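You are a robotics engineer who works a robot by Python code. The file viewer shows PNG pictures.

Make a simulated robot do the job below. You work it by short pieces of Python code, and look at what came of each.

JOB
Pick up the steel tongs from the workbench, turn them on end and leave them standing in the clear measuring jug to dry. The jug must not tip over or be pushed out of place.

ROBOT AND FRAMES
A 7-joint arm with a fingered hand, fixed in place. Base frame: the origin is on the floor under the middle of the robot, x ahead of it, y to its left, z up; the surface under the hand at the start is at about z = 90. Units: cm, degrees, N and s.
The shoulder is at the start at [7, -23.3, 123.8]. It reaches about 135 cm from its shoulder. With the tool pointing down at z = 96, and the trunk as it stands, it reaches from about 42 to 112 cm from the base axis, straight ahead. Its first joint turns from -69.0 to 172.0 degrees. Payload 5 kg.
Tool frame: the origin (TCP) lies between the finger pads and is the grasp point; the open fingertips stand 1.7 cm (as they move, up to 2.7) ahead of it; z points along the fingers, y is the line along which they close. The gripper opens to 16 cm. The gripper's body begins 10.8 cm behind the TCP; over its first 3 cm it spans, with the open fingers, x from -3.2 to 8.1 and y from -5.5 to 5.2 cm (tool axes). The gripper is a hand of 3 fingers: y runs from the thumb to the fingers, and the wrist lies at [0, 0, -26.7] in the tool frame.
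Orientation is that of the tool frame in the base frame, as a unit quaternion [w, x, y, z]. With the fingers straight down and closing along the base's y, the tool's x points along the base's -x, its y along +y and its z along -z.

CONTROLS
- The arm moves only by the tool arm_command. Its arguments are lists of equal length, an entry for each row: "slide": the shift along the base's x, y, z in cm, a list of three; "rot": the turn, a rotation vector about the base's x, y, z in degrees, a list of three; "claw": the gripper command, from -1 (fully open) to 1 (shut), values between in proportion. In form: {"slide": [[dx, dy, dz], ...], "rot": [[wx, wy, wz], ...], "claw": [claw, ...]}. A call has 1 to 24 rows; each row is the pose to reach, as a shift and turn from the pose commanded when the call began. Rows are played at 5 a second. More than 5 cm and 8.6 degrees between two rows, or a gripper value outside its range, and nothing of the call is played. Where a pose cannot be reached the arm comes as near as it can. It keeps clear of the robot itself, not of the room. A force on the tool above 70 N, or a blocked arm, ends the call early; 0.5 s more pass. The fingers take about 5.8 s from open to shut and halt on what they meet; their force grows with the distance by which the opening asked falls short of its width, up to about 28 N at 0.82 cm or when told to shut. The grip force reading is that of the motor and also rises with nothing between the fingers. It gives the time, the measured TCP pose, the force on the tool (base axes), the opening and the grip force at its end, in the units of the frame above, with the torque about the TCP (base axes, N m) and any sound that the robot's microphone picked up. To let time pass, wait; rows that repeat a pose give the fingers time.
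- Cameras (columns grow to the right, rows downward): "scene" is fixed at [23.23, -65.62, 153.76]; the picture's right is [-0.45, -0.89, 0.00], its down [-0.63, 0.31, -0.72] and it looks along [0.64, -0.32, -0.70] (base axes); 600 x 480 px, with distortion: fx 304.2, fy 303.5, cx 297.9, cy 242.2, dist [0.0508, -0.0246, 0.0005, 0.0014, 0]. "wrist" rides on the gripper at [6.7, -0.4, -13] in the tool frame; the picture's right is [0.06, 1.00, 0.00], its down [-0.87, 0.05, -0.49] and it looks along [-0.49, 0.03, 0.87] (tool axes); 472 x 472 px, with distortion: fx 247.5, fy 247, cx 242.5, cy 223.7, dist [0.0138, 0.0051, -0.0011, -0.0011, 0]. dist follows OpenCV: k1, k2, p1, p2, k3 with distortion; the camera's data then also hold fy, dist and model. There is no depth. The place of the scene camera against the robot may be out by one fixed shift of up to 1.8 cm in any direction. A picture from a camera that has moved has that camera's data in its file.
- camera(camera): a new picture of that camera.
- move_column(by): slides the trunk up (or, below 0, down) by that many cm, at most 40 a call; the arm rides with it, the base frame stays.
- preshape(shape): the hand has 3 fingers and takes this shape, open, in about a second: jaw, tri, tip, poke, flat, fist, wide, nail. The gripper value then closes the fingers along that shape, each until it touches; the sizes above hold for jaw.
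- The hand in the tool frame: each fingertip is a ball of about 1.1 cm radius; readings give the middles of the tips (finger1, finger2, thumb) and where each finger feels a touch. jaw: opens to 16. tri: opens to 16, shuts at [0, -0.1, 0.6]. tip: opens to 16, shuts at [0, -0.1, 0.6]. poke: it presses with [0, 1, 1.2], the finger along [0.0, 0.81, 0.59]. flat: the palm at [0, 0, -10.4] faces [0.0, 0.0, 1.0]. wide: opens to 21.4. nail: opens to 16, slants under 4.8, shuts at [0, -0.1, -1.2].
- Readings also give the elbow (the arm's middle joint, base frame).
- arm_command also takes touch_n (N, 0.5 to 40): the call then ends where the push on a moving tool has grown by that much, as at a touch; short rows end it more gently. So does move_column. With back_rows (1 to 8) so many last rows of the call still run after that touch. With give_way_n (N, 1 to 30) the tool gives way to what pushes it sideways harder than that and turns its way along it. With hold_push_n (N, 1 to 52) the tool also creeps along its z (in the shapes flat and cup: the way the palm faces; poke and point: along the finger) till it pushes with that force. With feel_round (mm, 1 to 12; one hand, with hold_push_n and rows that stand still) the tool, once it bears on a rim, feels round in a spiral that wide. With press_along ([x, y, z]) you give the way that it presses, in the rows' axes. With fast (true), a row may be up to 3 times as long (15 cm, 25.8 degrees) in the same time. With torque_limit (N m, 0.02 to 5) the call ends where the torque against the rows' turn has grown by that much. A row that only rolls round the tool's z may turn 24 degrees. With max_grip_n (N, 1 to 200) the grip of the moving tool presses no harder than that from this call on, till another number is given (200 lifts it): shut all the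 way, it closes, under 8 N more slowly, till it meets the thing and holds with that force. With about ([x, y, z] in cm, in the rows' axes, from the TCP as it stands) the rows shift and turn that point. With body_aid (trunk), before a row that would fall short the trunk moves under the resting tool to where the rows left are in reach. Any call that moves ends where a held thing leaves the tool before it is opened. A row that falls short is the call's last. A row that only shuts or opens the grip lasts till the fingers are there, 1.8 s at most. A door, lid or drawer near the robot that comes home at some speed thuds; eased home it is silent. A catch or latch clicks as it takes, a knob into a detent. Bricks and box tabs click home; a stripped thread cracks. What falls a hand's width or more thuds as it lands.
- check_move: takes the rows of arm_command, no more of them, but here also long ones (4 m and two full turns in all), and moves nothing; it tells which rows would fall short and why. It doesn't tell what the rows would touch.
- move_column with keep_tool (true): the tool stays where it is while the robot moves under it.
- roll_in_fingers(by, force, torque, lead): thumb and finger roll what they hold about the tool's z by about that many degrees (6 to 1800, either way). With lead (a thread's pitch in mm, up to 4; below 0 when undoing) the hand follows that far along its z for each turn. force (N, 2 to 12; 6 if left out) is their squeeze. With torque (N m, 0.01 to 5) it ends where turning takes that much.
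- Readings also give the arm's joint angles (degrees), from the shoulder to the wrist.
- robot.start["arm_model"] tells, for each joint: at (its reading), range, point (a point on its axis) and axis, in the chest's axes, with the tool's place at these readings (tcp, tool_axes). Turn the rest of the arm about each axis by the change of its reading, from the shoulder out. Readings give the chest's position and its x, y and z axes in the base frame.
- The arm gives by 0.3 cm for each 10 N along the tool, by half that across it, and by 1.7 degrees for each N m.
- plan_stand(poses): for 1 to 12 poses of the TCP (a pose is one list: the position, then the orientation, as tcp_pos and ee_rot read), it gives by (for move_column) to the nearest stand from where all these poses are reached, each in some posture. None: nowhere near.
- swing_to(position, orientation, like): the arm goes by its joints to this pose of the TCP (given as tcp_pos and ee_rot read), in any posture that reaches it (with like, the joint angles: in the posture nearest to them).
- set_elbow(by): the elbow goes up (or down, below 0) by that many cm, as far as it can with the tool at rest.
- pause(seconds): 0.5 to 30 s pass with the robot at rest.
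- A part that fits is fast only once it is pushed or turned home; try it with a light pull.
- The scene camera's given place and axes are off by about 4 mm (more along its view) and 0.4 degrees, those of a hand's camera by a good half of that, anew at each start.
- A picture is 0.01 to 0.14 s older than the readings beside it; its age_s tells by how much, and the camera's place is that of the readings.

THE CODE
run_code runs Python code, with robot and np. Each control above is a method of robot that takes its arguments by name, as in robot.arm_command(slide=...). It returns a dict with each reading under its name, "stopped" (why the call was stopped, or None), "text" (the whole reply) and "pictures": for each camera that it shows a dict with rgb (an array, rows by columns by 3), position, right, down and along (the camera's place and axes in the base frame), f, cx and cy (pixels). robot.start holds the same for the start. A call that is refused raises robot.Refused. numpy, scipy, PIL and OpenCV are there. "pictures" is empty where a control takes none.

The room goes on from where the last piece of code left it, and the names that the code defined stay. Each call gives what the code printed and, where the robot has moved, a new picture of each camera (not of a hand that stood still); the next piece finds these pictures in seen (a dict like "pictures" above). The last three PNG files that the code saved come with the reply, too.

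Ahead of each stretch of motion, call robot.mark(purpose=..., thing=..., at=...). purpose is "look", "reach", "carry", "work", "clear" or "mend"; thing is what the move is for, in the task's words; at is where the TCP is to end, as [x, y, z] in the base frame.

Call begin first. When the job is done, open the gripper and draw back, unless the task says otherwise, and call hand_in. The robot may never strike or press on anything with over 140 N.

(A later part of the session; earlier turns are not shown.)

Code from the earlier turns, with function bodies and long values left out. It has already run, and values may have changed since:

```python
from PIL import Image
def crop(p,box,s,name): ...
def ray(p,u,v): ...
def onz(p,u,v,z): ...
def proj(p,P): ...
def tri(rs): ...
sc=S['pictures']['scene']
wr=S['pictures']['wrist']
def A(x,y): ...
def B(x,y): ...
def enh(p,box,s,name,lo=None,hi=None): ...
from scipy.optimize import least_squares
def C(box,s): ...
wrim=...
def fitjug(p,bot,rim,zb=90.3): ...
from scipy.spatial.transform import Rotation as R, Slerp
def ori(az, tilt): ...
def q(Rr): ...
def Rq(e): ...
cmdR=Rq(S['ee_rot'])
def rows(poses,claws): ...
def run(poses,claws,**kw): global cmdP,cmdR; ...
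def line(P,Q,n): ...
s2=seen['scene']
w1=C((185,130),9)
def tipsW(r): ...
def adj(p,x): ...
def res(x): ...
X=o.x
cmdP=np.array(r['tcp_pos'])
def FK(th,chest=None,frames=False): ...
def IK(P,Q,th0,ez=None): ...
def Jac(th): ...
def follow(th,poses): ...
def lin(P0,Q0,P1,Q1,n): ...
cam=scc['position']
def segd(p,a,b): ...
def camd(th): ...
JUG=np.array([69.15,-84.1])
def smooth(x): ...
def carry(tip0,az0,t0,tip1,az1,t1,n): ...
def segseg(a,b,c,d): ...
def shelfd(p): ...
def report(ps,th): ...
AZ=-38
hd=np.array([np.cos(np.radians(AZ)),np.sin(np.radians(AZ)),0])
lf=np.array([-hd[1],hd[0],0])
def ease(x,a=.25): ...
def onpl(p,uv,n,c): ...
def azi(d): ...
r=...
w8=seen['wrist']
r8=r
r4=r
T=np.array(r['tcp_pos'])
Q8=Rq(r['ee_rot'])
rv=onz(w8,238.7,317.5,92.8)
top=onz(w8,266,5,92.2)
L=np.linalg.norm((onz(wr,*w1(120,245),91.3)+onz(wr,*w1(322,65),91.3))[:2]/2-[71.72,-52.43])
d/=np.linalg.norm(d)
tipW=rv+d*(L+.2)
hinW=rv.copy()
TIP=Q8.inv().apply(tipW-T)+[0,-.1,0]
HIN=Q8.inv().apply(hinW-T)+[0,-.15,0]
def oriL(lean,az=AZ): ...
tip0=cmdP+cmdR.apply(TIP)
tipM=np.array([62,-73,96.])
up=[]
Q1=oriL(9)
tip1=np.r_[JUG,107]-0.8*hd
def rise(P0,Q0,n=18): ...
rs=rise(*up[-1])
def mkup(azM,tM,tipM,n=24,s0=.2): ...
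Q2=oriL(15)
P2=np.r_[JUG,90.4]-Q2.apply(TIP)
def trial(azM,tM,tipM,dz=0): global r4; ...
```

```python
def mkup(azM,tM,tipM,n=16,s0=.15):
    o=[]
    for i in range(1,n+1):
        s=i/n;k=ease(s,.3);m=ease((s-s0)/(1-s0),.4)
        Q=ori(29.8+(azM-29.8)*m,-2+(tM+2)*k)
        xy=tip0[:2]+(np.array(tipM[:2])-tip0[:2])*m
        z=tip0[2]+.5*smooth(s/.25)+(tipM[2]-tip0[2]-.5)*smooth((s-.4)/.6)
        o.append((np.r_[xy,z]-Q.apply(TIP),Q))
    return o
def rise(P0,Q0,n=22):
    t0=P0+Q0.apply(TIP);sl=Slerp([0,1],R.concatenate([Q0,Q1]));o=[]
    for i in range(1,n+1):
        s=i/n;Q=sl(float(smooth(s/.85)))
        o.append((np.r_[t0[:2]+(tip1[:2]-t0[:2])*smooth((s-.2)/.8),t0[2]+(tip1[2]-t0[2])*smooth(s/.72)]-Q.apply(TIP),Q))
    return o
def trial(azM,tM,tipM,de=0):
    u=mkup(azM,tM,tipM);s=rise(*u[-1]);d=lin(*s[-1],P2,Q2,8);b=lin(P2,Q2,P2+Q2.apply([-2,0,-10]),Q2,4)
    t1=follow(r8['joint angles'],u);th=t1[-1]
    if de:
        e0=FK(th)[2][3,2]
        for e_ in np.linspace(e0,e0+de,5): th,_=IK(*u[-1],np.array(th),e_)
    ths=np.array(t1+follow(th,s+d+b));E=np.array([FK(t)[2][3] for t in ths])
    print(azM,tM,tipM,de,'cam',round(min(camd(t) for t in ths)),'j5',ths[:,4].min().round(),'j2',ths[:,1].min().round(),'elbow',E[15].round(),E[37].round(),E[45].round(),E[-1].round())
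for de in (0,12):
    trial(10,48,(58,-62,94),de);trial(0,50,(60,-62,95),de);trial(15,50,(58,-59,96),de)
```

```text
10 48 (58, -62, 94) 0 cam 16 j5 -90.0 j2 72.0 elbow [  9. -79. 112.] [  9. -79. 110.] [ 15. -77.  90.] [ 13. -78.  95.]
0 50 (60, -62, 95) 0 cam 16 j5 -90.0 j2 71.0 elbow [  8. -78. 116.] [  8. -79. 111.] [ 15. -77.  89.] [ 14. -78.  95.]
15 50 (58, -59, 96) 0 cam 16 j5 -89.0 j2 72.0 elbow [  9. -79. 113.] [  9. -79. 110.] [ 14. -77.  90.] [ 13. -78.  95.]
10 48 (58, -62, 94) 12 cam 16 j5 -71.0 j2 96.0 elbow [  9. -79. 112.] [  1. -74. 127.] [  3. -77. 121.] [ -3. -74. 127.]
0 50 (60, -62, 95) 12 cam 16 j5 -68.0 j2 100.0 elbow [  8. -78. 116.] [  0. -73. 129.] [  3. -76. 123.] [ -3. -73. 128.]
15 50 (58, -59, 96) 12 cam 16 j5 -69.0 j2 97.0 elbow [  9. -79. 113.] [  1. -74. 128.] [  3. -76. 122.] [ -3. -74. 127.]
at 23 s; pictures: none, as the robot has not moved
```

```python
trial(-2,48,(57.5,-61.5,95),13)
up=mkup(-2,48,(57.5,-61.5,95),n=20)
report(up,r['joint angles'])
print([(round(float(np.linalg.norm((P+Q.apply([-9.2,0,0]))[:2]-[86,-57.5])),1),round(float((P+Q.apply([-9.2,0,0]))[2]))) for P,Q in up])
```

```text
-2 48 (57.5, -61.5, 95) 13 cam 16 j5 -72.0 j2 101.0 elbow [  8. -78. 116.] [  0. -73. 130.] [  3. -76. 123.] [ -3. -73. 129.]
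[ 70.9 -54.2  91.8] [ 54.4 -63.4  91.4] [-28. 135.  20. 100. -67.  35.   6.] cam 16 vis 3 shelf 18.0 20 step 0.1 0.3
[ 70.9 -54.2  92.2] [ 54.4 -63.4  91.5] [-28. 135.  20. 100. -67.  35.   6.] cam 16 vis 3 shelf 17.5 20 step 0.4 0.9
[ 70.8 -54.3  92.8] [ 54.4 -63.4  91.7] [-27. 134.  20. 100. -67.  35.   6.] cam 16 vis 3 shelf 16.8 20 step 0.6 1.5
[ 70.8 -54.3  93.7] [ 54.4 -63.4  91.8] [-25. 133.  20. 101. -67.  34.   6.] cam 16 vis 2 shelf 16.0 20 step 0.8 2.1
[ 70.9 -54.5  94.6] [ 54.5 -63.3  91.8] [-23. 131.  20. 101. -66.  34.   7.] cam 16 vis 2 shelf 15.0 19 step 1.0 2.8
[ 71.  -54.9  95.6] [ 54.6 -63.3  91.8] [-21. 128.  20. 102. -65.  32.   8.] cam 17 vis 1 shelf 14.1 19 step 1.1 3.5
[ 71.2 -55.4  96.8] [ 54.7 -63.2  91.8] [-19. 126.  20. 103. -65.  31.  10.] cam 18 vis 1 shelf 13.1 19 step 1.3 3.9
[ 71.3 -56.   97.9] [ 54.9 -63.   91.8] [-16. 123.  20. 103. -64.  29.  11.] cam 20 vis 0 shelf 12.4 18 step 1.3 4.1
[ 71.5 -56.7  99.1] [ 55.2 -62.9  91.9] [-14. 121.  20. 104. -64.  27.  14.] cam 21 vis 1 shelf 11.8 19 step 1.4 4.4
[ 71.6 -57.6 100.3] [ 55.5 -62.7  92.1] [-11. 119.  20. 105. -64.  25.  16.] cam 22 vis 1 shelf 11.3 19 step 1.5 4.6
[ 71.7 -58.4 101.6] [ 55.8 -62.5  92.3] [ -8. 116.  20. 106. -64.  22.  18.] cam 23 vis 2 shelf 11.0 19 step 1.6 4.7
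[ 71.6 -59.2 102.9] [ 56.1 -62.3  92.7] [ -5. 114.  19. 107. -65.  19.  21.] cam 24 vis 2 shelf 11.1 20 step 1.6 4.7
[ 71.4 -60.  104.3] [ 56.4 -62.2  93. ] [ -1. 111.  19. 109. -65.  15.  23.] cam 25 vis 2 shelf 11.6 21 step 1.6 4.7
[ 71.  -60.7 105.6] [ 56.7 -62.   93.4] [  2. 109.  18. 110. -66.  12.  26.] cam 25 vis 2 shelf 12.5 22 step 1.5 4.6
[ 70.6 -61.2 106.8] [ 56.9 -61.8  93.8] [  6. 106.  18. 112. -67.   8.  27.] cam 26 vis 2 shelf 13.6 23 step 1.4 4.1
[ 70.2 -61.6 107.8] [ 57.1 -61.7  94.2] [  9. 104.  17. 113. -69.   5.  29.] cam 26 vis 1 shelf 14.7 24 step 1.1 3.4
[ 69.9 -61.9 108.6] [ 57.3 -61.6  94.5] [ 12. 103.  17. 114. -70.   2.  30.] cam 26 vis 1 shelf 15.6 25 step 0.9 2.6
[ 69.6 -62.1 109.2] [ 57.4 -61.6  94.8] [ 13. 101.  17. 115. -71.   1.  31.] cam 26 vis 1 shelf 16.1 25 step 0.7 1.9
[ 69.4 -62.2 109.5] [ 57.5 -61.5  94.9] [ 14. 101.  17. 116. -71.  -0.  32.] cam 26 vis 1 shelf 16.5 26 step 0.4 1.1
[ 69.4 -62.2 109.6] [ 57.5 -61.5  95. ] [ 15. 100.  17. 116. -72.  -1.  32.] cam 26 vis 0 shelf 16.5 26 step 0.1 0.4
[(10.6, 92), (10.6, 92), (10.6, 93), (10.5, 94), (10.2, 95), (9.7, 97), (9.1, 99), (8.3, 100), (7.5, 102), (6.9, 104), (6.5, 106), (6.6, 108), (7.2, 109), (8.1, 111), (9.0, 113), (9.9, 114), (10.6, 115), (11.1, 116), (11.5, 116), (11.6, 116)]
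at 23 s; pictures: none, as the robot has not moved
```

```python
robot.mark(purpose='carry',thing='steel tongs',at=[float(v) for v in P2])
r=run(up,[1]*len(up))
if r['stopped'] is None and r['grip_force']>15 and r['elbow'][2]<126:
    r=robot.set_elbow(by=float(round(129-r['elbow'][2])));print(r['text'])
```

```text
clock: 27.4
tcp_pos: [69.35, -62.18, 109.6]
ee_rot: [0.403, 0.015, 0.915, -0.007]
ft_force: [-0.1, 0.8, -1.3]
wrist_torque: [-0.01, -0.09, -0.02]
width: 1.7
grip_force: 28.0
shape: jaw
fingertips: [[1.54, 1.69, 0.43], [-1.57, 1.62, 0.39], [0.04, -1.4, 0.21]]
touch: [[1.47, 0.84, 0.38], [-1.44, 0.78, 0.44], [-0.04, -0.54, 0.26]]
joint angles: [12.1, 101.9, 19.1, 116.1, -71.4, -0.1, 33.0]
elbow: [7.98, -77.99, 117.31]
joints allow a turn about the tool's z of: [140.0, -210.0]
trunk travel left (down, up): [-43.0, 51.0]
chest position: [0.22, -0.64, 103.9]
chest axes: [[1.0, 0.0, -0.0021], [0.0, 1.0, 0.0063], [0.0021, -0.0063, 1.0]]
clock: 29.1
tcp_pos: [69.39, -62.23, 109.65]
ee_rot: [0.406, 0.015, 0.914, -0.007]
ft_force: [0.0, 0.0, -0.7]
wrist_torque: [-0.01, -0.05, 0.0]
width: 1.72
grip_force: 27.6
shape: jaw
fingertips: [[1.53, 1.46, 0.34], [-1.57, 1.62, 0.39], [0.04, -1.4, 0.21]]
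touch: [[1.56, 0.89, 0.46], [-1.54, 0.82, 0.42], [0.03, -0.5, 0.25]]
joint angles: [19.5, 116.4, -2.0, 117.5, -51.8, 5.1, 37.1]
elbow: [2.02, -73.81, 129.04]
trunk travel left (down, up): [-43.0, 51.0]
chest position: [0.11, -0.55, 104.08]
chest axes: [[1.0, -0.0001, -0.0019], [0.0001, 1.0, 0.0063], [0.0019, -0.0063, 1.0]]
at 29 s; pictures: scene, wrist
```

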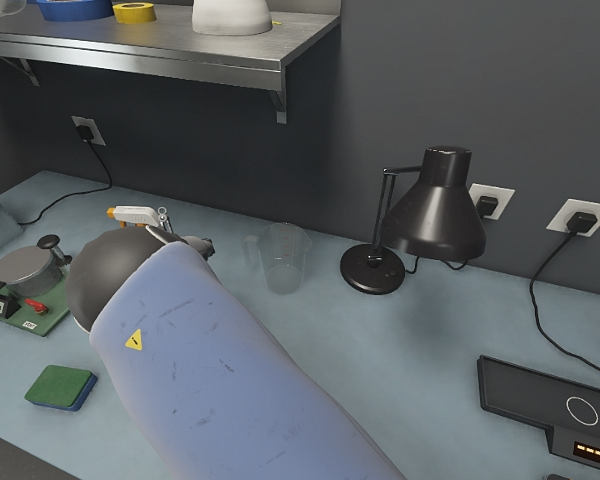

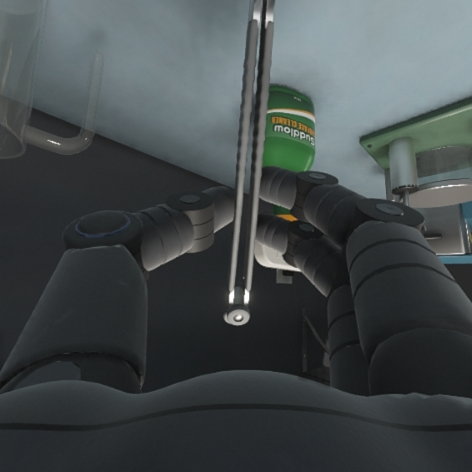

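```python
w9=seen['wrist'];s9=seen['scene'];r9=r;r4=r
def side(pa,pb,name):
    i1=enh(pa,(200,0,310,340),4,name,10,170);i2=enh(pb,(200,0,310,340),4,name,10,170)
    im=Image.new('RGB',(880,1360));im.paste(i1,(0,0));im.paste(i2,(440,0));im.save(name)
side(w8,w9,'a.png')
from PIL import ImageDraw
def circ(c,rad,z,n=72):
    t=np.linspace(0,2*np.pi,n,endpoint=False);return np.c_[c[0]+rad*np.cos(t),c[1]+rad*np.sin(t),np.full(n,z)]
def over(p,box,s,name,pts,lo=20,hi=150):
    im=enh(p,box,s,name,lo,hi);d=ImageDraw.Draw(im)
    pts=np.array([x for x in pts if (x-p['position'])@p['along']>.5*np.linalg.norm(x-p['position'])])
    for u,v in proj(p,pts):
        x=(u+.5-box[0])*s;y=(v+.5-box[1])*s;d.ellipse([x-1.5,y-1.5,x+1.5,y+1.5],fill=(255,0,0))
    im.save(name)
JP=np.r_[circ(JUG,4.8,90.3),circ(JUG,5.85,104.55)]
over(w9,(0,0,130,170),6,'b.png',JP)
T=np.array(r['tcp_pos']);Q=Rq(r['ee_rot'])
over(adj(s9,X),(130,190,230,270),9,'c.png',[T+Q.apply(HIN),T+Q.apply([-9.2,0,0])],20,220)
rs=rise(cmdP,cmdR,24);report(rs,r['joint angles'])
print([(round(float(np.linalg.norm((P+Q.apply(TIP))[:2]-JUG)),1),round(float((P+Q.apply(TIP))[2]),1)) for P,Q in rs])
```

```text
[ 69.3 -62.2 109.8] [ 57.5 -61.5  95.1] [ 20. 116.  -3. 117. -52.   5.  36.] cam 22 vis 1 shelf 16.6 27 step 0.2 0.3
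[ 69.2 -62.3 110.2] [ 57.5 -61.5  95.4] [ 21. 116.  -3. 117. -52.   4.  37.] cam 22 vis 2 shelf 16.7 27 step 0.5 0.9
[ 68.9 -62.4 111. ] [ 57.5 -61.5  96. ] [ 21. 116.  -3. 118. -52.   3.  38.] cam 21 vis 2 shelf 16.9 28 step 0.8 1.5
[ 68.5 -62.6 111.9] [ 57.5 -61.5  96.6] [ 22. 117.  -3. 119. -52.   1.  39.] cam 21 vis 3 shelf 17.1 28 step 1.0 2.0
[ 68.1 -62.8 113. ] [ 57.5 -61.5  97.4] [ 23. 117.  -3. 120. -53.  -0.  41.] cam 20 vis 3 shelf 17.2 29 step 1.2 2.4
[ 67.7 -63.2 114.2] [ 57.6 -61.7  98.3] [ 24. 118.  -4. 120. -53.  -2.  43.] cam 20 vis 4 shelf 17.1 30 step 1.4 2.7
[ 67.4 -63.9 115.5] [ 57.9 -62.3  99.3] [ 25. 118.  -4. 121. -53.  -5.  44.] cam 20 vis 5 shelf 16.6 31 step 1.5 3.0
[ 67.2 -64.9 116.9] [ 58.3 -63.1 100.3] [ 26. 119.  -4. 121. -54.  -7.  45.] cam 19 vis 5 shelf 15.9 31 step 1.7 3.2
[ 67.  -66.2 118.3] [ 58.9 -64.2 101.4] [ 26. 119.  -4. 121. -54.  -9.  47.] cam 19 vis 6 shelf 15.0 32 step 1.8 3.4
[ 66.9 -67.5 119.6] [ 59.5 -65.5 102.4] [ 27. 120.  -4. 121. -54. -12.  48.] cam 18 vis 6 shelf 14.0 32 step 1.9 3.4
[ 66.9 -69.  120.9] [ 60.2 -66.9 103.4] [ 27. 120.  -5. 120. -54. -15.  49.] cam 18 vis 7 shelf 12.9 31 step 2.0 3.4
[ 66.9 -70.6 122.1] [ 61.  -68.5 104.3] [ 27. 120.  -5. 120. -54. -18.  49.] cam 18 vis 7 shelf 11.8 31 step 2.0 3.4
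[ 67.  -72.3 123.1] [ 61.8 -70.2 105.2] [ 27. 121.  -5. 119. -54. -20.  50.] cam 18 vis 7 shelf 10.9 31 step 2.0 3.3
[ 67.2 -74.  124. ] [ 62.7 -71.9 105.9] [ 26. 121.  -5. 118. -53. -23.  51.] cam 18 vis 7 shelf 10.0 30 step 1.9 3.1
[ 67.4 -75.6 124.8] [ 63.5 -73.6 106.4] [ 26. 120.  -6. 117. -53. -26.  51.] cam 18 vis 7 shelf 9.3 29 step 1.8 2.8
[ 67.7 -77.3 125.3] [ 64.4 -75.3 106.8] [ 26. 120.  -6. 116. -52. -28.  51.] cam 18 vis 7 shelf 8.7 28 step 1.7 2.5
[ 68.  -78.8 125.5] [ 65.2 -76.9 107. ] [ 25. 120.  -7. 115. -51. -30.  50.] cam 18 vis 6 shelf 8.5 27 step 1.6 2.1
[ 68.4 -80.3 125.6] [ 66.  -78.5 107. ] [ 25. 119.  -7. 114. -50. -32.  50.] cam 19 vis 6 shelf 8.5 26 step 1.5 1.7
[ 68.9 -81.7 125.6] [ 66.7 -79.9 107. ] [ 24. 119.  -8. 113. -49. -33.  49.] cam 19 vis 6 shelf 8.5 25 step 1.4 1.2
[ 69.4 -82.9 125.7] [ 67.3 -81.1 107. ] [ 24. 118.  -8. 111. -48. -33.  47.] cam 20 vis 5 shelf 8.3 24 step 1.3 0.6
[ 69.9 -83.9 125.7] [ 67.8 -82.2 107. ] [ 24. 118.  -8. 110. -47. -33.  46.] cam 20 vis 5 shelf 8.1 23 step 1.1 0.1
[ 70.2 -84.7 125.7] [ 68.2 -82.9 107. ] [ 23. 117.  -8. 109. -46. -32.  45.] cam 20 vis 4 shelf 8.1 22 step 0.9 0.0
[ 70.5 -85.2 125.7] [ 68.4 -83.4 107. ] [ 23. 117.  -8. 108. -46. -32.  44.] cam 21 vis 4 shelf 7.9 22 step 0.6 0.0
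[ 70.6 -85.4 125.7] [ 68.5 -83.6 107. ] [ 23. 117.  -8. 108. -46. -32.  44.] cam 21 vis 4 shelf 7.9 21 step 0.2 0.0
[(25.4, 95.1), (25.4, 95.4), (25.4, 96.0), (25.4, 96.6), (25.4, 97.4), (25.1, 98.3), (24.5, 99.3), (23.6, 100.3), (22.4, 101.4), (21.0, 102.4), (19.4, 103.4), (17.6, 104.3), (15.8, 105.2), (13.8, 105.9), (11.9, 106.4), (10.0, 106.8), (8.2, 107.0), (6.5, 107.0), (4.9, 107.0), (3.5, 107.0), (2.4, 107.0), (1.5, 107.0), (1.0, 107.0), (0.8, 107.0)]
at 29 s; pictures: a.png, b.png, c.png
```

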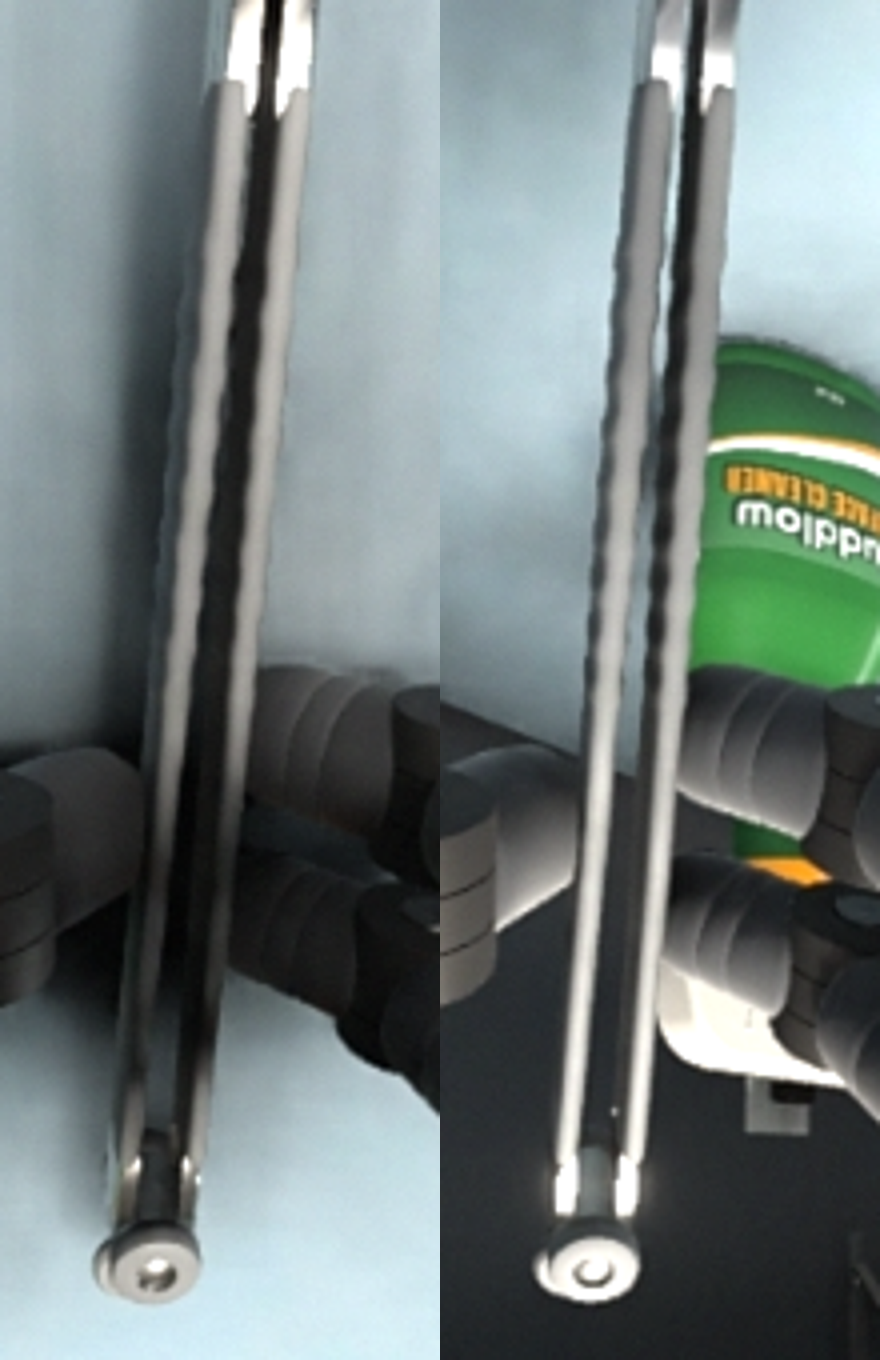

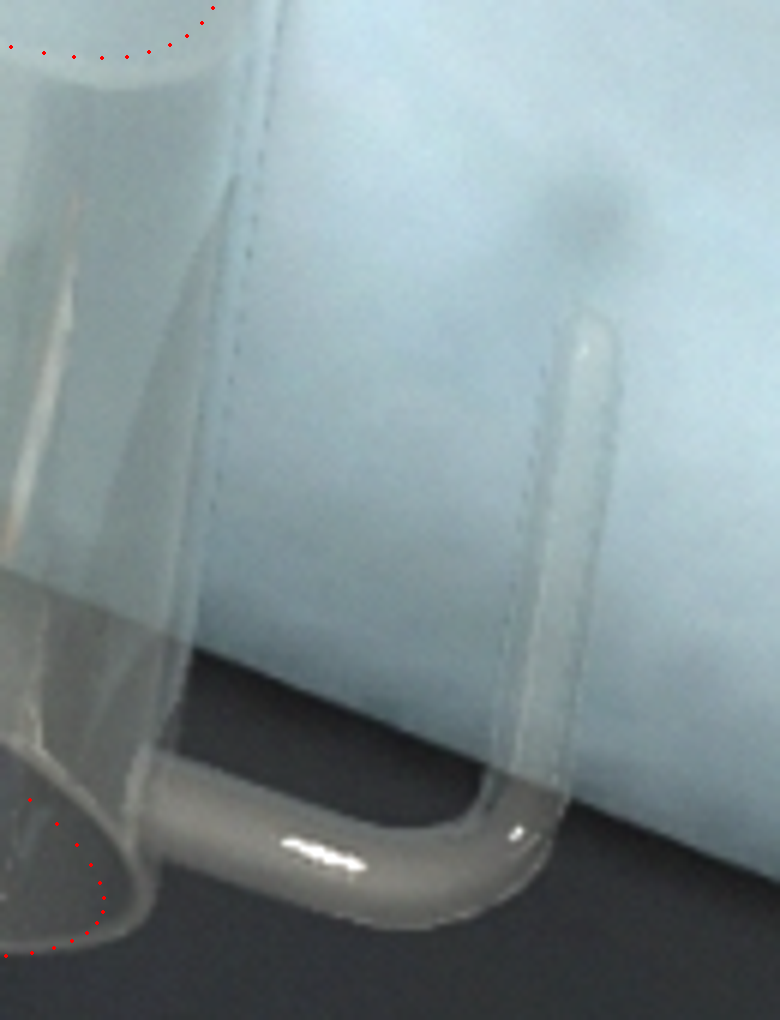

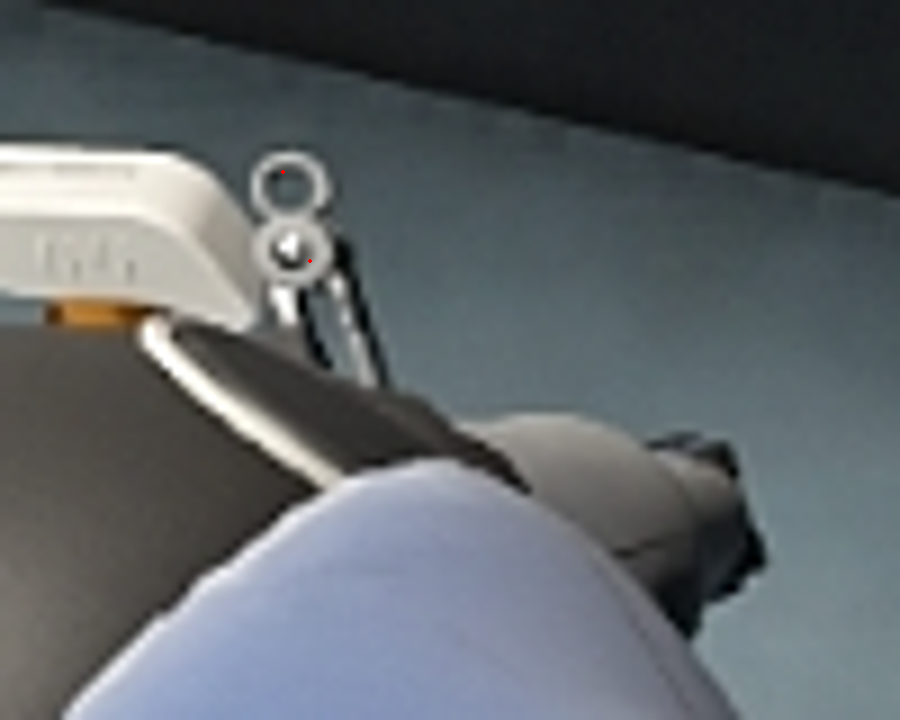

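```python
TIP=np.array([18.83,0.05,0.96])
tip1=np.r_[JUG+[.2,.15],107]-0.8*hd;Q1=oriL(9)
rs=rise(cmdP,cmdR,24)
r=run(rs,[1]*24)
```

```text
clock: 34.9
tcp_pos: [70.98, -84.98, 125.72]
ee_rot: [0.599, 0.25, 0.732, -0.208]
ft_force: [-0.5, -0.3, -1.0]
wrist_torque: [0.03, -0.01, 0.0]
width: 1.65
grip_force: 28.3
shape: jaw
fingertips: [[1.53, 1.46, 0.34], [-1.57, 1.48, 0.4], [-0.06, -1.48, 0.3]]
touch: [[1.46, 0.72, 0.36], [-1.53, 0.8, 0.41], [0.01, -0.52, 0.29]]
joint angles: [21.8, 117.9, -6.5, 108.7, -46.6, -32.2, 45.8]
elbow: [1.09, -73.09, 129.71]
joints allow a turn about the tool's z of: [140.0, -230.0]
trunk travel left (down, up): [-43.0, 51.0]
chest position: [0.22, -0.71, 103.99]
chest axes: [[1.0, 0.0, -0.0018], [0.0, 1.0, 0.0063], [0.0018, -0.0063, 1.0]]
at 35 s; pictures: scene, wrist
```

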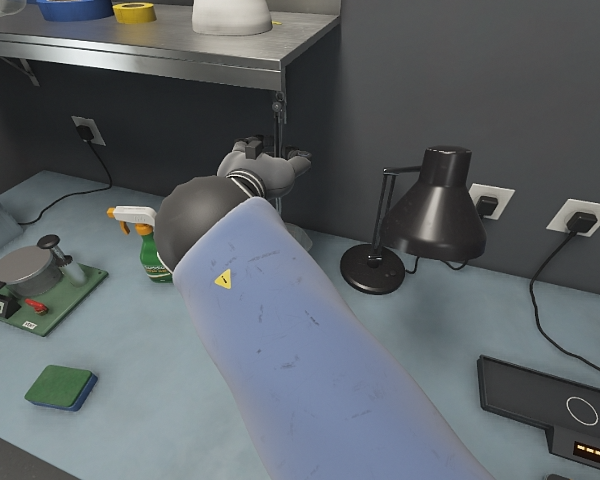

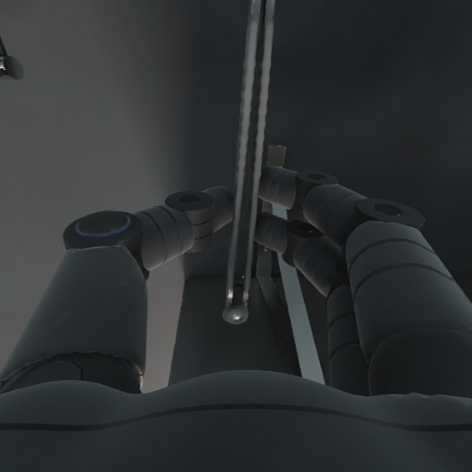

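```python
w10=seen['wrist'];s10=seen['scene'];r10=r;r4=r
i1=enh(w9,(200,0,310,340),4,'a.png',10,170);i2=enh(w10,(200,0,310,340),4,'a.png',10,110)
im=Image.new('RGB',(880,1360));im.paste(i1,(0,0));im.paste(i2,(440,0));im.save('a.png')
T=np.array(r['tcp_pos']);Q=Rq(r['ee_rot'])
over(adj(s10,X),(210,80,340,270),6,'b.png',list(JP)+[T+Q.apply(HIN+(TIP-HIN)*s) for s in np.linspace(0,1,11)],10,150)
print(T+Q.apply(TIP),cmdP)
```

```text
[ 68.78 -83.32 107.07] [ 70.81 -85.15 125.66]
at 35 s; pictures: a.png, b.png
```

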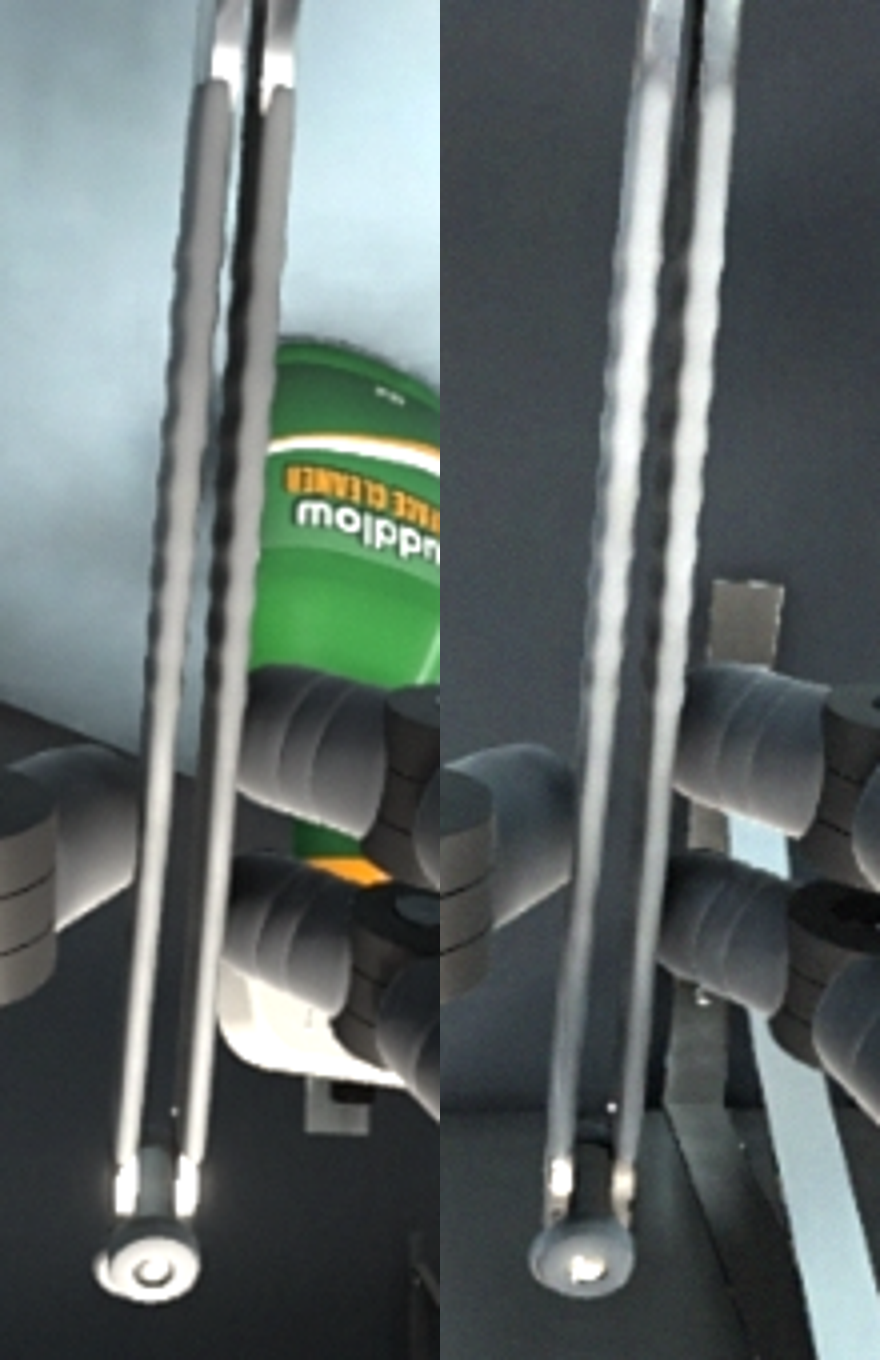

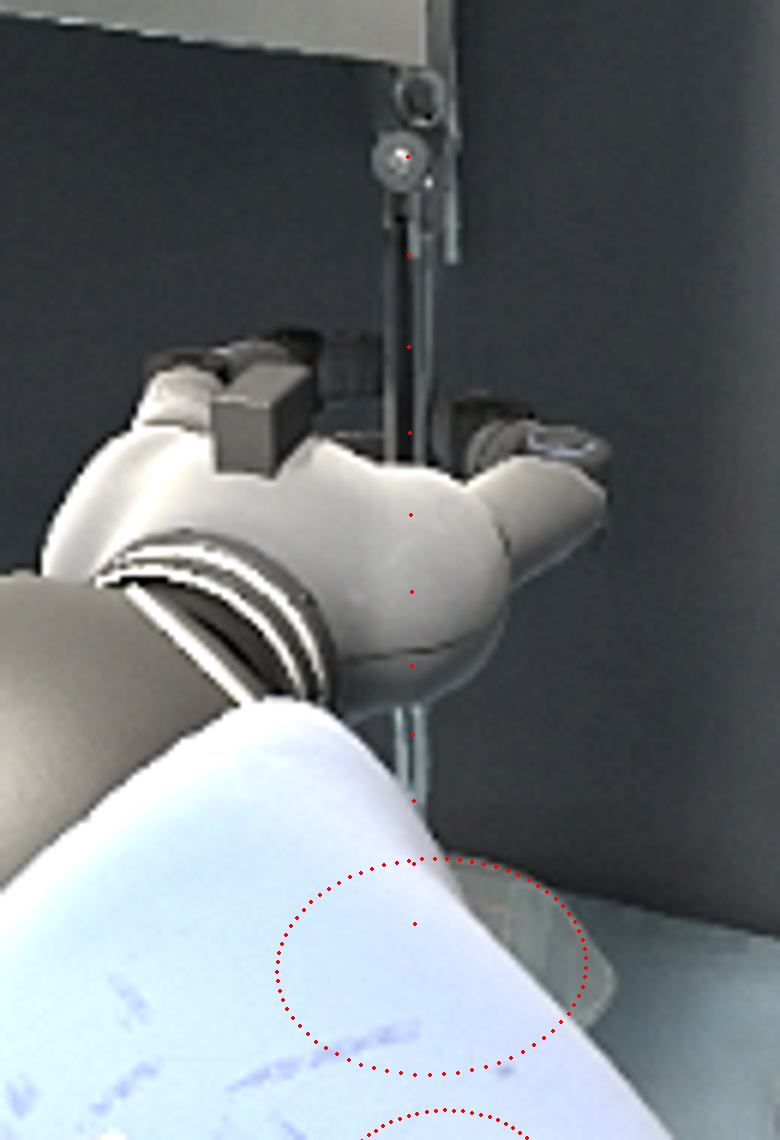

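```python
TIP=np.array([18.83,0.2,0.96]);HIN=np.array([-7.28,-.15,0.])
off=np.array(r['tcp_pos'])-cmdP
J2=JUG+[.15,.1]
Q2=oriL(12);P2=np.r_[J2,91.6]+0.3*hd-Q2.apply(TIP)-off
ps=line(P2,Q2,18);report(ps[2::3],r['joint angles'])
r=run(ps,[1]*18)
```

```text
[ 70.9 -85.2 124.6] [ 68.8 -83.4 106. ] [ 23. 117.  -8. 109. -45. -33.  45.] cam 21 vis 4 shelf 8.8 21 step 1.1 0.2
[ 71.2 -85.5 121.8] [ 69.  -83.6 103.1] [ 23. 115. -11. 109. -44. -34.  44.] cam 24 vis 4 shelf 11.4 21 step 2.9 0.6
[ 71.6 -85.9 117.8] [ 69.1 -83.8  99.3] [ 24. 114. -14. 110. -42. -36.  43.] cam 26 vis 4 shelf 14.9 22 step 3.9 0.8
[ 71.9 -86.2 113.9] [ 69.2 -84.1  95.4] [ 25. 112. -18. 111. -39. -38.  41.] cam 29 vis 4 shelf 18.3 23 step 3.9 0.8
[ 72.2 -86.5 111.1] [ 69.3 -84.3  92.6] [ 25. 111. -21. 111. -37. -39.  40.] cam 31 vis 4 shelf 20.8 24 step 2.9 0.6
[ 72.3 -86.6 110. ] [ 69.4 -84.4  91.5] [ 25. 111. -22. 112. -36. -39.  40.] cam 32 vis 4 shelf 21.7 25 step 1.1 0.2
clock: 38.7
tcp_pos: [72.18, -86.4, 110.3]
ee_rot: [0.581, 0.252, 0.746, -0.205]
ft_force: [-0.2, -0.5, -2.3]
wrist_torque: [0.02, 0.0, 0.0]
width: 1.65
grip_force: 28.0
shape: jaw
fingertips: [[1.53, 1.46, 0.34], [-1.57, 1.48, 0.4], [-0.06, -1.48, 0.3]]
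touch: [[1.54, 0.72, 0.39], [-1.55, 0.81, 0.44], [-0.02, -0.54, 0.29]]
joint angles: [24.5, 111.8, -20.6, 112.4, -36.9, -39.9, 40.9]
elbow: [2.21, -75.91, 123.43]
joints allow a turn about the tool's z of: [140.0, -240.0]
trunk travel left (down, up): [-43.0, 51.0]
chest position: [0.27, -0.78, 103.97]
chest axes: [[1.0, 0.0, -0.0018], [0.0, 1.0, 0.0064], [0.0018, -0.0064, 1.0]]
at 39 s; pictures: scene, wrist
```

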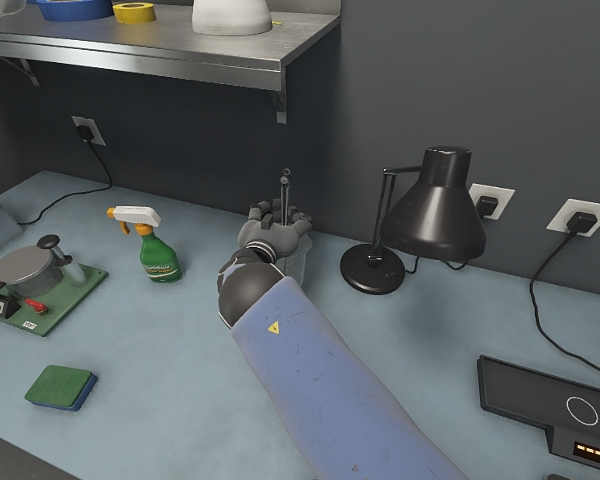

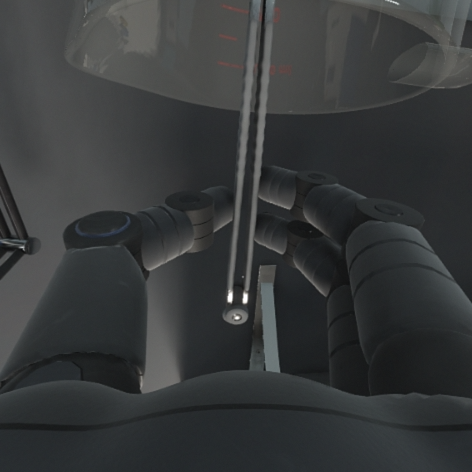

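```python
w11=seen['wrist'];s11=seen['scene'];r11=r;r4=r
over(w11,(0,0,472,160),3,'a.png',circ(JUG,5.85,104.55),20,120)
enh(w11,(0,0,472,160),3,'b.png',20,120)
print(w11['position'])
```

```text
[ 60.94 -78.14 106.83]
at 39 s; pictures: a.png, b.png
```

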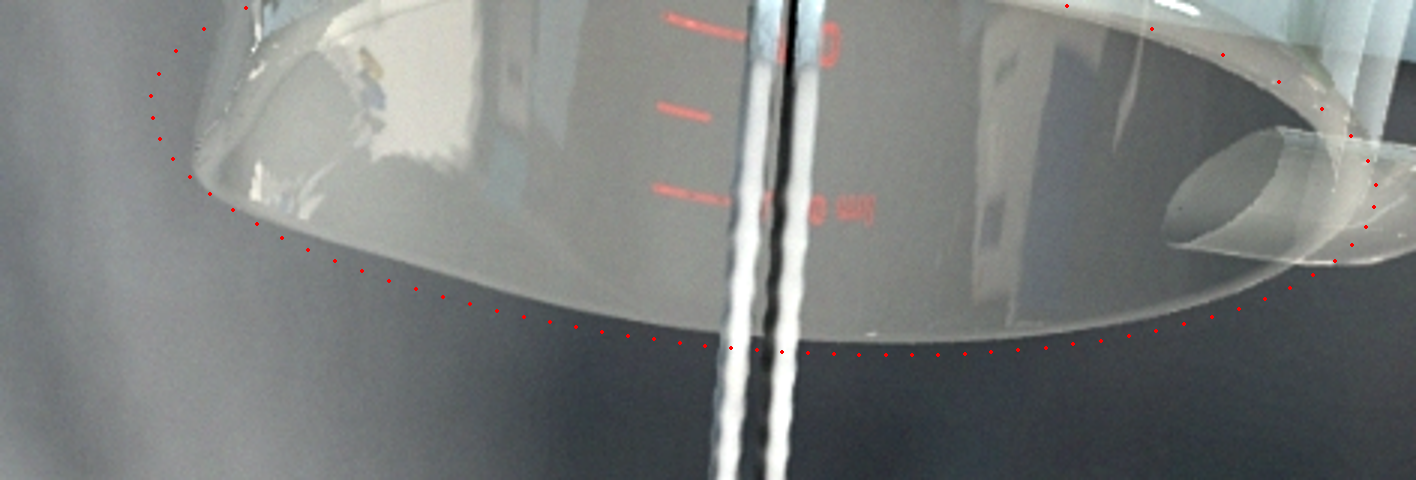

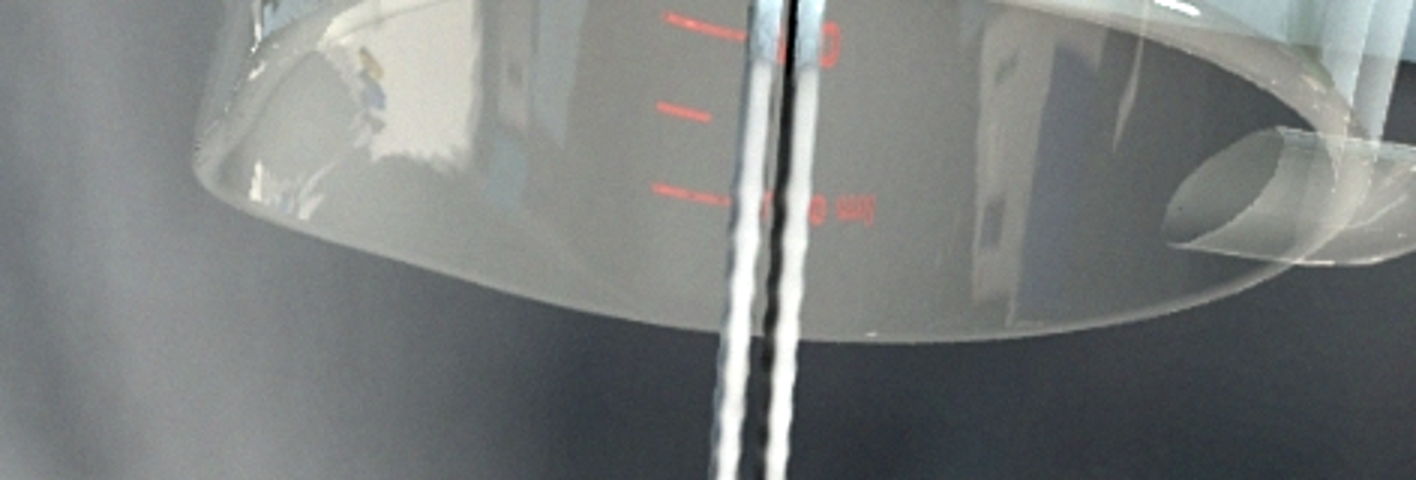

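```python
c11=C((0,0),3);c9=C((0,0),6)
obs=[(w11,c11(*u)) for u in [(600,316),(680,330),(850,342),(950,342),(1050,335),(1150,317),(1240,292),(1340,237),(1378,180),(1355,115),(1290,55),(1200,12)]]+[(w9,c9(*u)) for u in [(10,953),(80,948),(130,928),(152,890),(130,830),(80,775),(30,738)]]+[(wr,u) for u in wrim]
def res(x):
    o=[]
    cc=circ(x[:2],x[2],x[3],1440)
    for p,uv in obs:
        oo,d=ray(p,*uv);o.append(np.linalg.norm(np.cross(cc-oo,d),axis=1).min())
    return o
o=least_squares(res,[69.3,-84,5.9,104.3],diff_step=3e-4);print(o.x,np.abs(o.fun).max())
T=np.array(r['tcp_pos']);Q=Rq(r['ee_rot']);JC=o.x[:2]
tp=T+Q.apply(TIP);hn=T+Q.apply(HIN);at=tp+(hn-tp)*(o.x[3]-tp[2])/(hn[2]-tp[2])
for p in (tp,at,hn): print((p[:2]-JC)@hd[:2],(p[:2]-JC)@lf[:2],p[2])
```

```text
[ 69.49 -84.18   5.95 104.21] 0.21357303005856546
-0.11221470275854593 -0.14218799086670258 91.7909448322639
2.4853849841672084 -0.14631307494201432 104.21168612347819
5.236732643846094 -0.1506823164666727 117.36759219132338
at 39 s; pictures: none, as the robot has not moved
```

```python
off=np.array(r['tcp_pos'])-cmdP
Q3=oriL(14);sl=Slerp([0,1],R.concatenate([cmdR,Q3]));goal=JC+0.6*hd[:2]
ps=[]
for i,z in enumerate(np.r_[91.65,91.45,91.2,91.0,np.arange(90.85,89.7,-.12)]):
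    k=float(smooth((i+1)/4));Qi=sl(k)
    ps.append((np.r_[tp[:2]+(goal-tp[:2])*k,z]-Qi.apply(TIP)-off,Qi))
r=run(ps,[1]*len(ps),touch_n=2.5)
T=np.array(r['tcp_pos']);Q=Rq(r['ee_rot']);print(T+Q.apply(TIP))
```

```text
clock: 41.1
tcp_pos: [73.48, -87.21, 108.95]
ee_rot: [0.567, 0.256, 0.757, -0.199]
ft_force: [0.6, -0.2, -0.3]
wrist_torque: [-0.06, -0.06, 0.01]
width: 1.65
grip_force: 27.9
shape: jaw
fingertips: [[1.53, 1.46, 0.34], [-1.57, 1.48, 0.4], [-0.06, -1.48, 0.3]]
touch: [[1.48, 0.68, 0.39], [-1.46, 0.82, 0.41], [-0.03, -0.58, 0.32]]
joint angles: [22.3, 110.1, -17.9, 110.0, -38.8, -38.2, 40.4]
elbow: [3.63, -76.6, 122.25]
joints allow a turn about the tool's z of: [140.0, -240.0]
trunk travel left (down, up): [-43.1, 50.9]
chest position: [0.28, -0.78, 103.96]
chest axes: [[1.0, 0.0, -0.0019], [0.0, 1.0, 0.0065], [0.0019, -0.0065, 1.0]]
stopped in row 9: the force on the tool changed by as much as was asked; the commanded pose now lies on the row's line, as far along as the tool got
[ 70.08 -84.57  90.59]
at 41 s; pictures: scene, wrist
```

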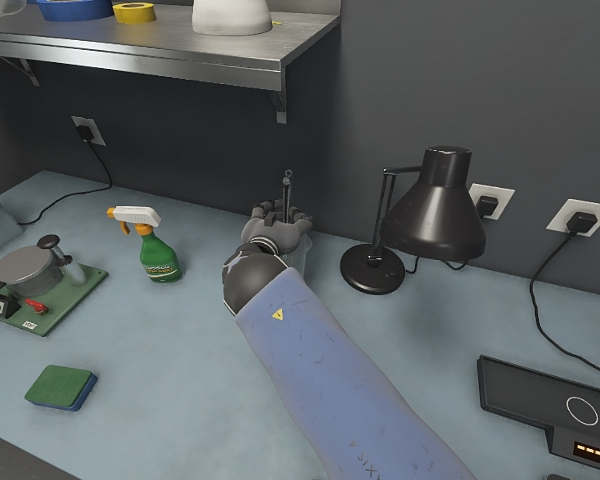

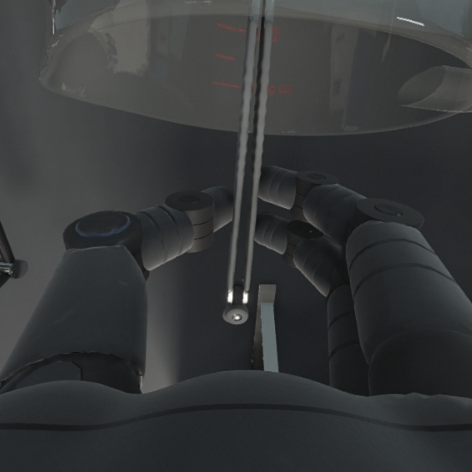

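```python
w12=seen['wrist'];r12=r
back=cmdP-hd*11+[0,0,6]
robot.mark(purpose='clear',thing='steel tongs',at=[float(v) for v in back])
ws=[1.3,1.7,2.1,2.5,2.9,3.4,6.0]
r=run([(cmdP,cmdR)]*len(ws),[1-w/8 for w in ws])
```

```text
clock: 43.5
tcp_pos: [73.49, -87.21, 108.94]
ee_rot: [0.567, 0.256, 0.757, -0.199]
ft_force: [0.7, 0.8, -0.1]
mean force: [0.07, -0.38, 0.37]
wrist_torque: [-0.01, 0.04, 0.02]
width: 5.98
grip_force: 0.1
shape: jaw
fingertips: [[1.45, 4.01, 0.62], [-1.47, 3.97, 0.56], [-0.01, -4.25, 0.47]]
joint angles: [22.2, 110.1, -17.9, 110.0, -38.9, -38.2, 40.4]
elbow: [3.63, -76.6, 122.25]
joints allow a turn about the tool's z of: [140.0, -240.0]
trunk travel left (down, up): [-43.1, 50.9]
chest position: [0.28, -0.78, 103.96]
chest axes: [[1.0, 0.0, -0.0019], [0.0, 1.0, 0.0065], [0.0019, -0.0065, 1.0]]
at 44 s; pictures: scene, wrist
```

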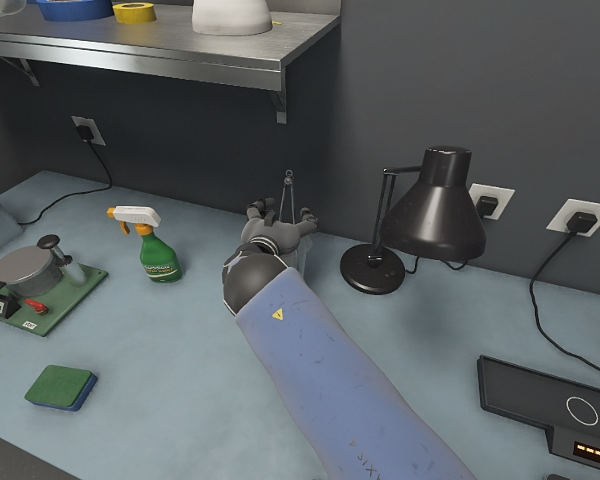

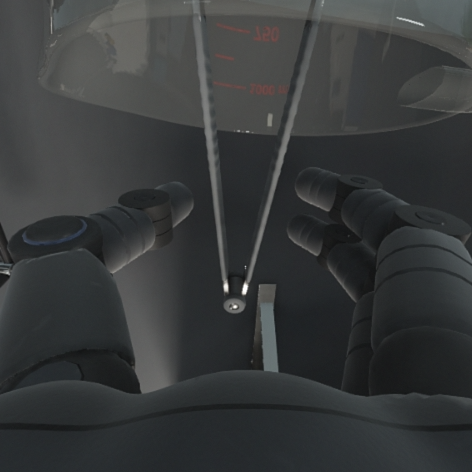

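```python
w13=seen['wrist'];r4=r
def ret(b,l,u,az,tl,n=16):
    sl=Slerp([0,1],R.concatenate([cmdR,ori(az,tl)]));o=[]
    for i in range(1,n+1):
        s=i/n;k=float(smooth(s));m=float(smooth((s-.3)/.7))
        o.append((cmdP-hd*b*k+lf*l*m+[0,0,u*float(smooth(s/.8))],sl(m)))
    return o
for prm in ((16,0,4,-38,60),(15,8,4,-38,60),(14,12,4,-45,58),(12,14,4,-50,58)):
    ps=ret(*prm);ths=follow(r['joint angles'],ps);P,Q,J=FK(ths[-1])
    vis=[round(min(segseg(cam,t,J[3],J[4]),segseg(cam,t,J[4],J[5]),segseg(cam,t,J[5],P)),1) for t in (np.r_[JC,90],np.r_[JC,104])]
    print(prm,P,ths[-1].round(),J[3],round(min(camd(t) for t in ths)),vis)
```

```text
(16, 0, 4, -38, 60) [ 60.87 -77.36 112.95] [ 29. 123. -16. 122. -59. -19.  61.] [ -4.46 -70.99 131.83] 20 [np.float64(5.9), np.float64(3.3)]
(15, 8, 4, -38, 60) [ 66.59 -71.67 112.95] [ 14. 123.  -0. 122. -63. -22.  70.] [  3.45 -70.56 134.58] 19 [np.float64(11.5), np.float64(10.6)]
(14, 12, 4, -45, 58) [ 69.84 -69.13 112.95] [ -0. 129.  11. 118. -70. -20.  83.] [ 10.99 -66.86 139.61] 15 [np.float64(11.0), np.float64(12.3)]
(12, 14, 4, -50, 58) [ 72.64 -68.79 112.95] [ -8. 132.  15. 114. -73. -19.  89.] [ 16.11 -64.51 141.42] 13 [np.float64(9.9), np.float64(11.0)]
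at 44 s; pictures: none, as the robot has not moved
```

```python
ps=ret(15,7.5,4.5,-38,61,18)
robot.mark(purpose='clear',thing='steel tongs',at=[float(v) for v in ps[-1][0]])
r=run(ps,np.linspace(.25,-1,19)[1:])
```

```text
clock: 47.4
tcp_pos: [66.32, -72.22, 113.4]
ee_rot: [0.481, 0.281, 0.814, -0.165]
ft_force: [-0.8, -0.6, -0.8]
wrist_torque: [-0.01, -0.01, 0.0]
width: 16.0
grip_force: 0.0
shape: jaw
fingertips: [[1.49, 9.07, 0.76], [-1.53, 9.04, 0.58], [0.0, -9.13, 0.51]]
joint angles: [14.9, 123.4, -0.8, 122.1, -63.1, -22.2, 69.8]
elbow: [2.56, -70.21, 135.0]
joints allow a turn about the tool's z of: [100.0, -240.0]
trunk travel left (down, up): [-43.1, 50.9]
chest position: [0.2, -0.62, 104.12]
chest axes: [[1.0, 0.0, -0.0016], [0.0, 1.0, 0.0058], [0.0016, -0.0058, 1.0]]
at 47 s; pictures: scene, wrist
```

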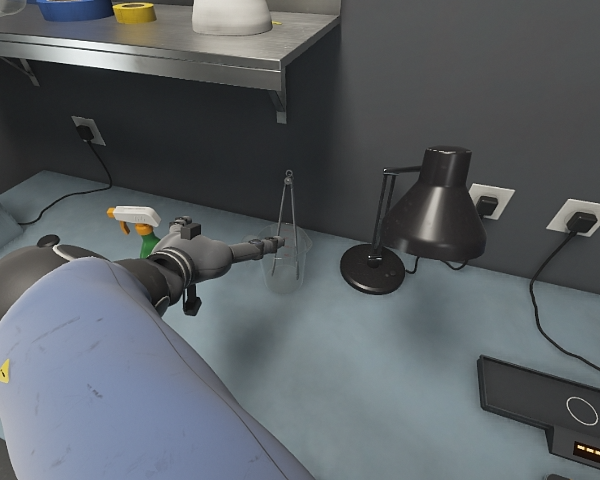

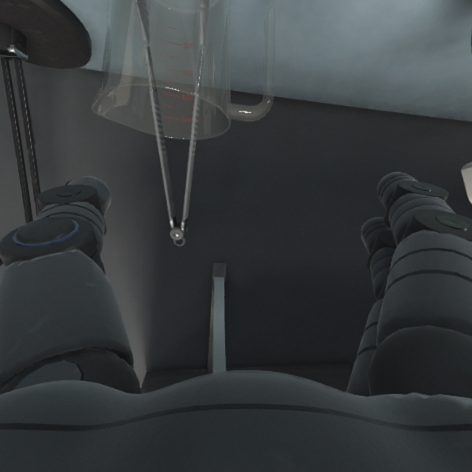

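```python
sF=seen['scene'];wF=seen['wrist']
box=(235,160,330,305)
i1=enh(s2,box,6,'a.png',30,160);i2=enh(sF,box,6,'a.png',30,160)
im=Image.new('RGB',(i1.width*2,i1.height));im.paste(i1,(0,0));im.paste(i2,(i1.width,0));im.save('a.png')
p,e_=tri([ray(wF,177,234.5),ray(w13,234,304.5),ray(adj(sF,X),288,180)]);print(p,e_)
print('lean',np.degrees(np.arctan2(np.linalg.norm(p[:2]-goal)+1.3,p[2]-.4-90.5)),'tips of fingers to jug axis',np.linalg.norm(tipsW(r)[:,:2]-JC,axis=1))
i1=enh(sc,(0,180,240,430),3,'b.png',0,220);i2=enh(s11,(0,180,240,430),3,'b.png',0,220)
im=Image.new('RGB',(i1.width*2,i1.height));im.paste(i1,(0,0));im.paste(i2,(i1.width,0));im.save('b.png')
```

```text
[ 74.82 -88.46 115.9 ] [np.float64(0.09441656506077742), np.float64(0.07214163014328676), np.float64(0.13899116174327586)]
lean 16.772179280893855 tips of fingers to jug axis [19.29 18.62  9.57]
at 47 s; pictures: a.png, b.png
```

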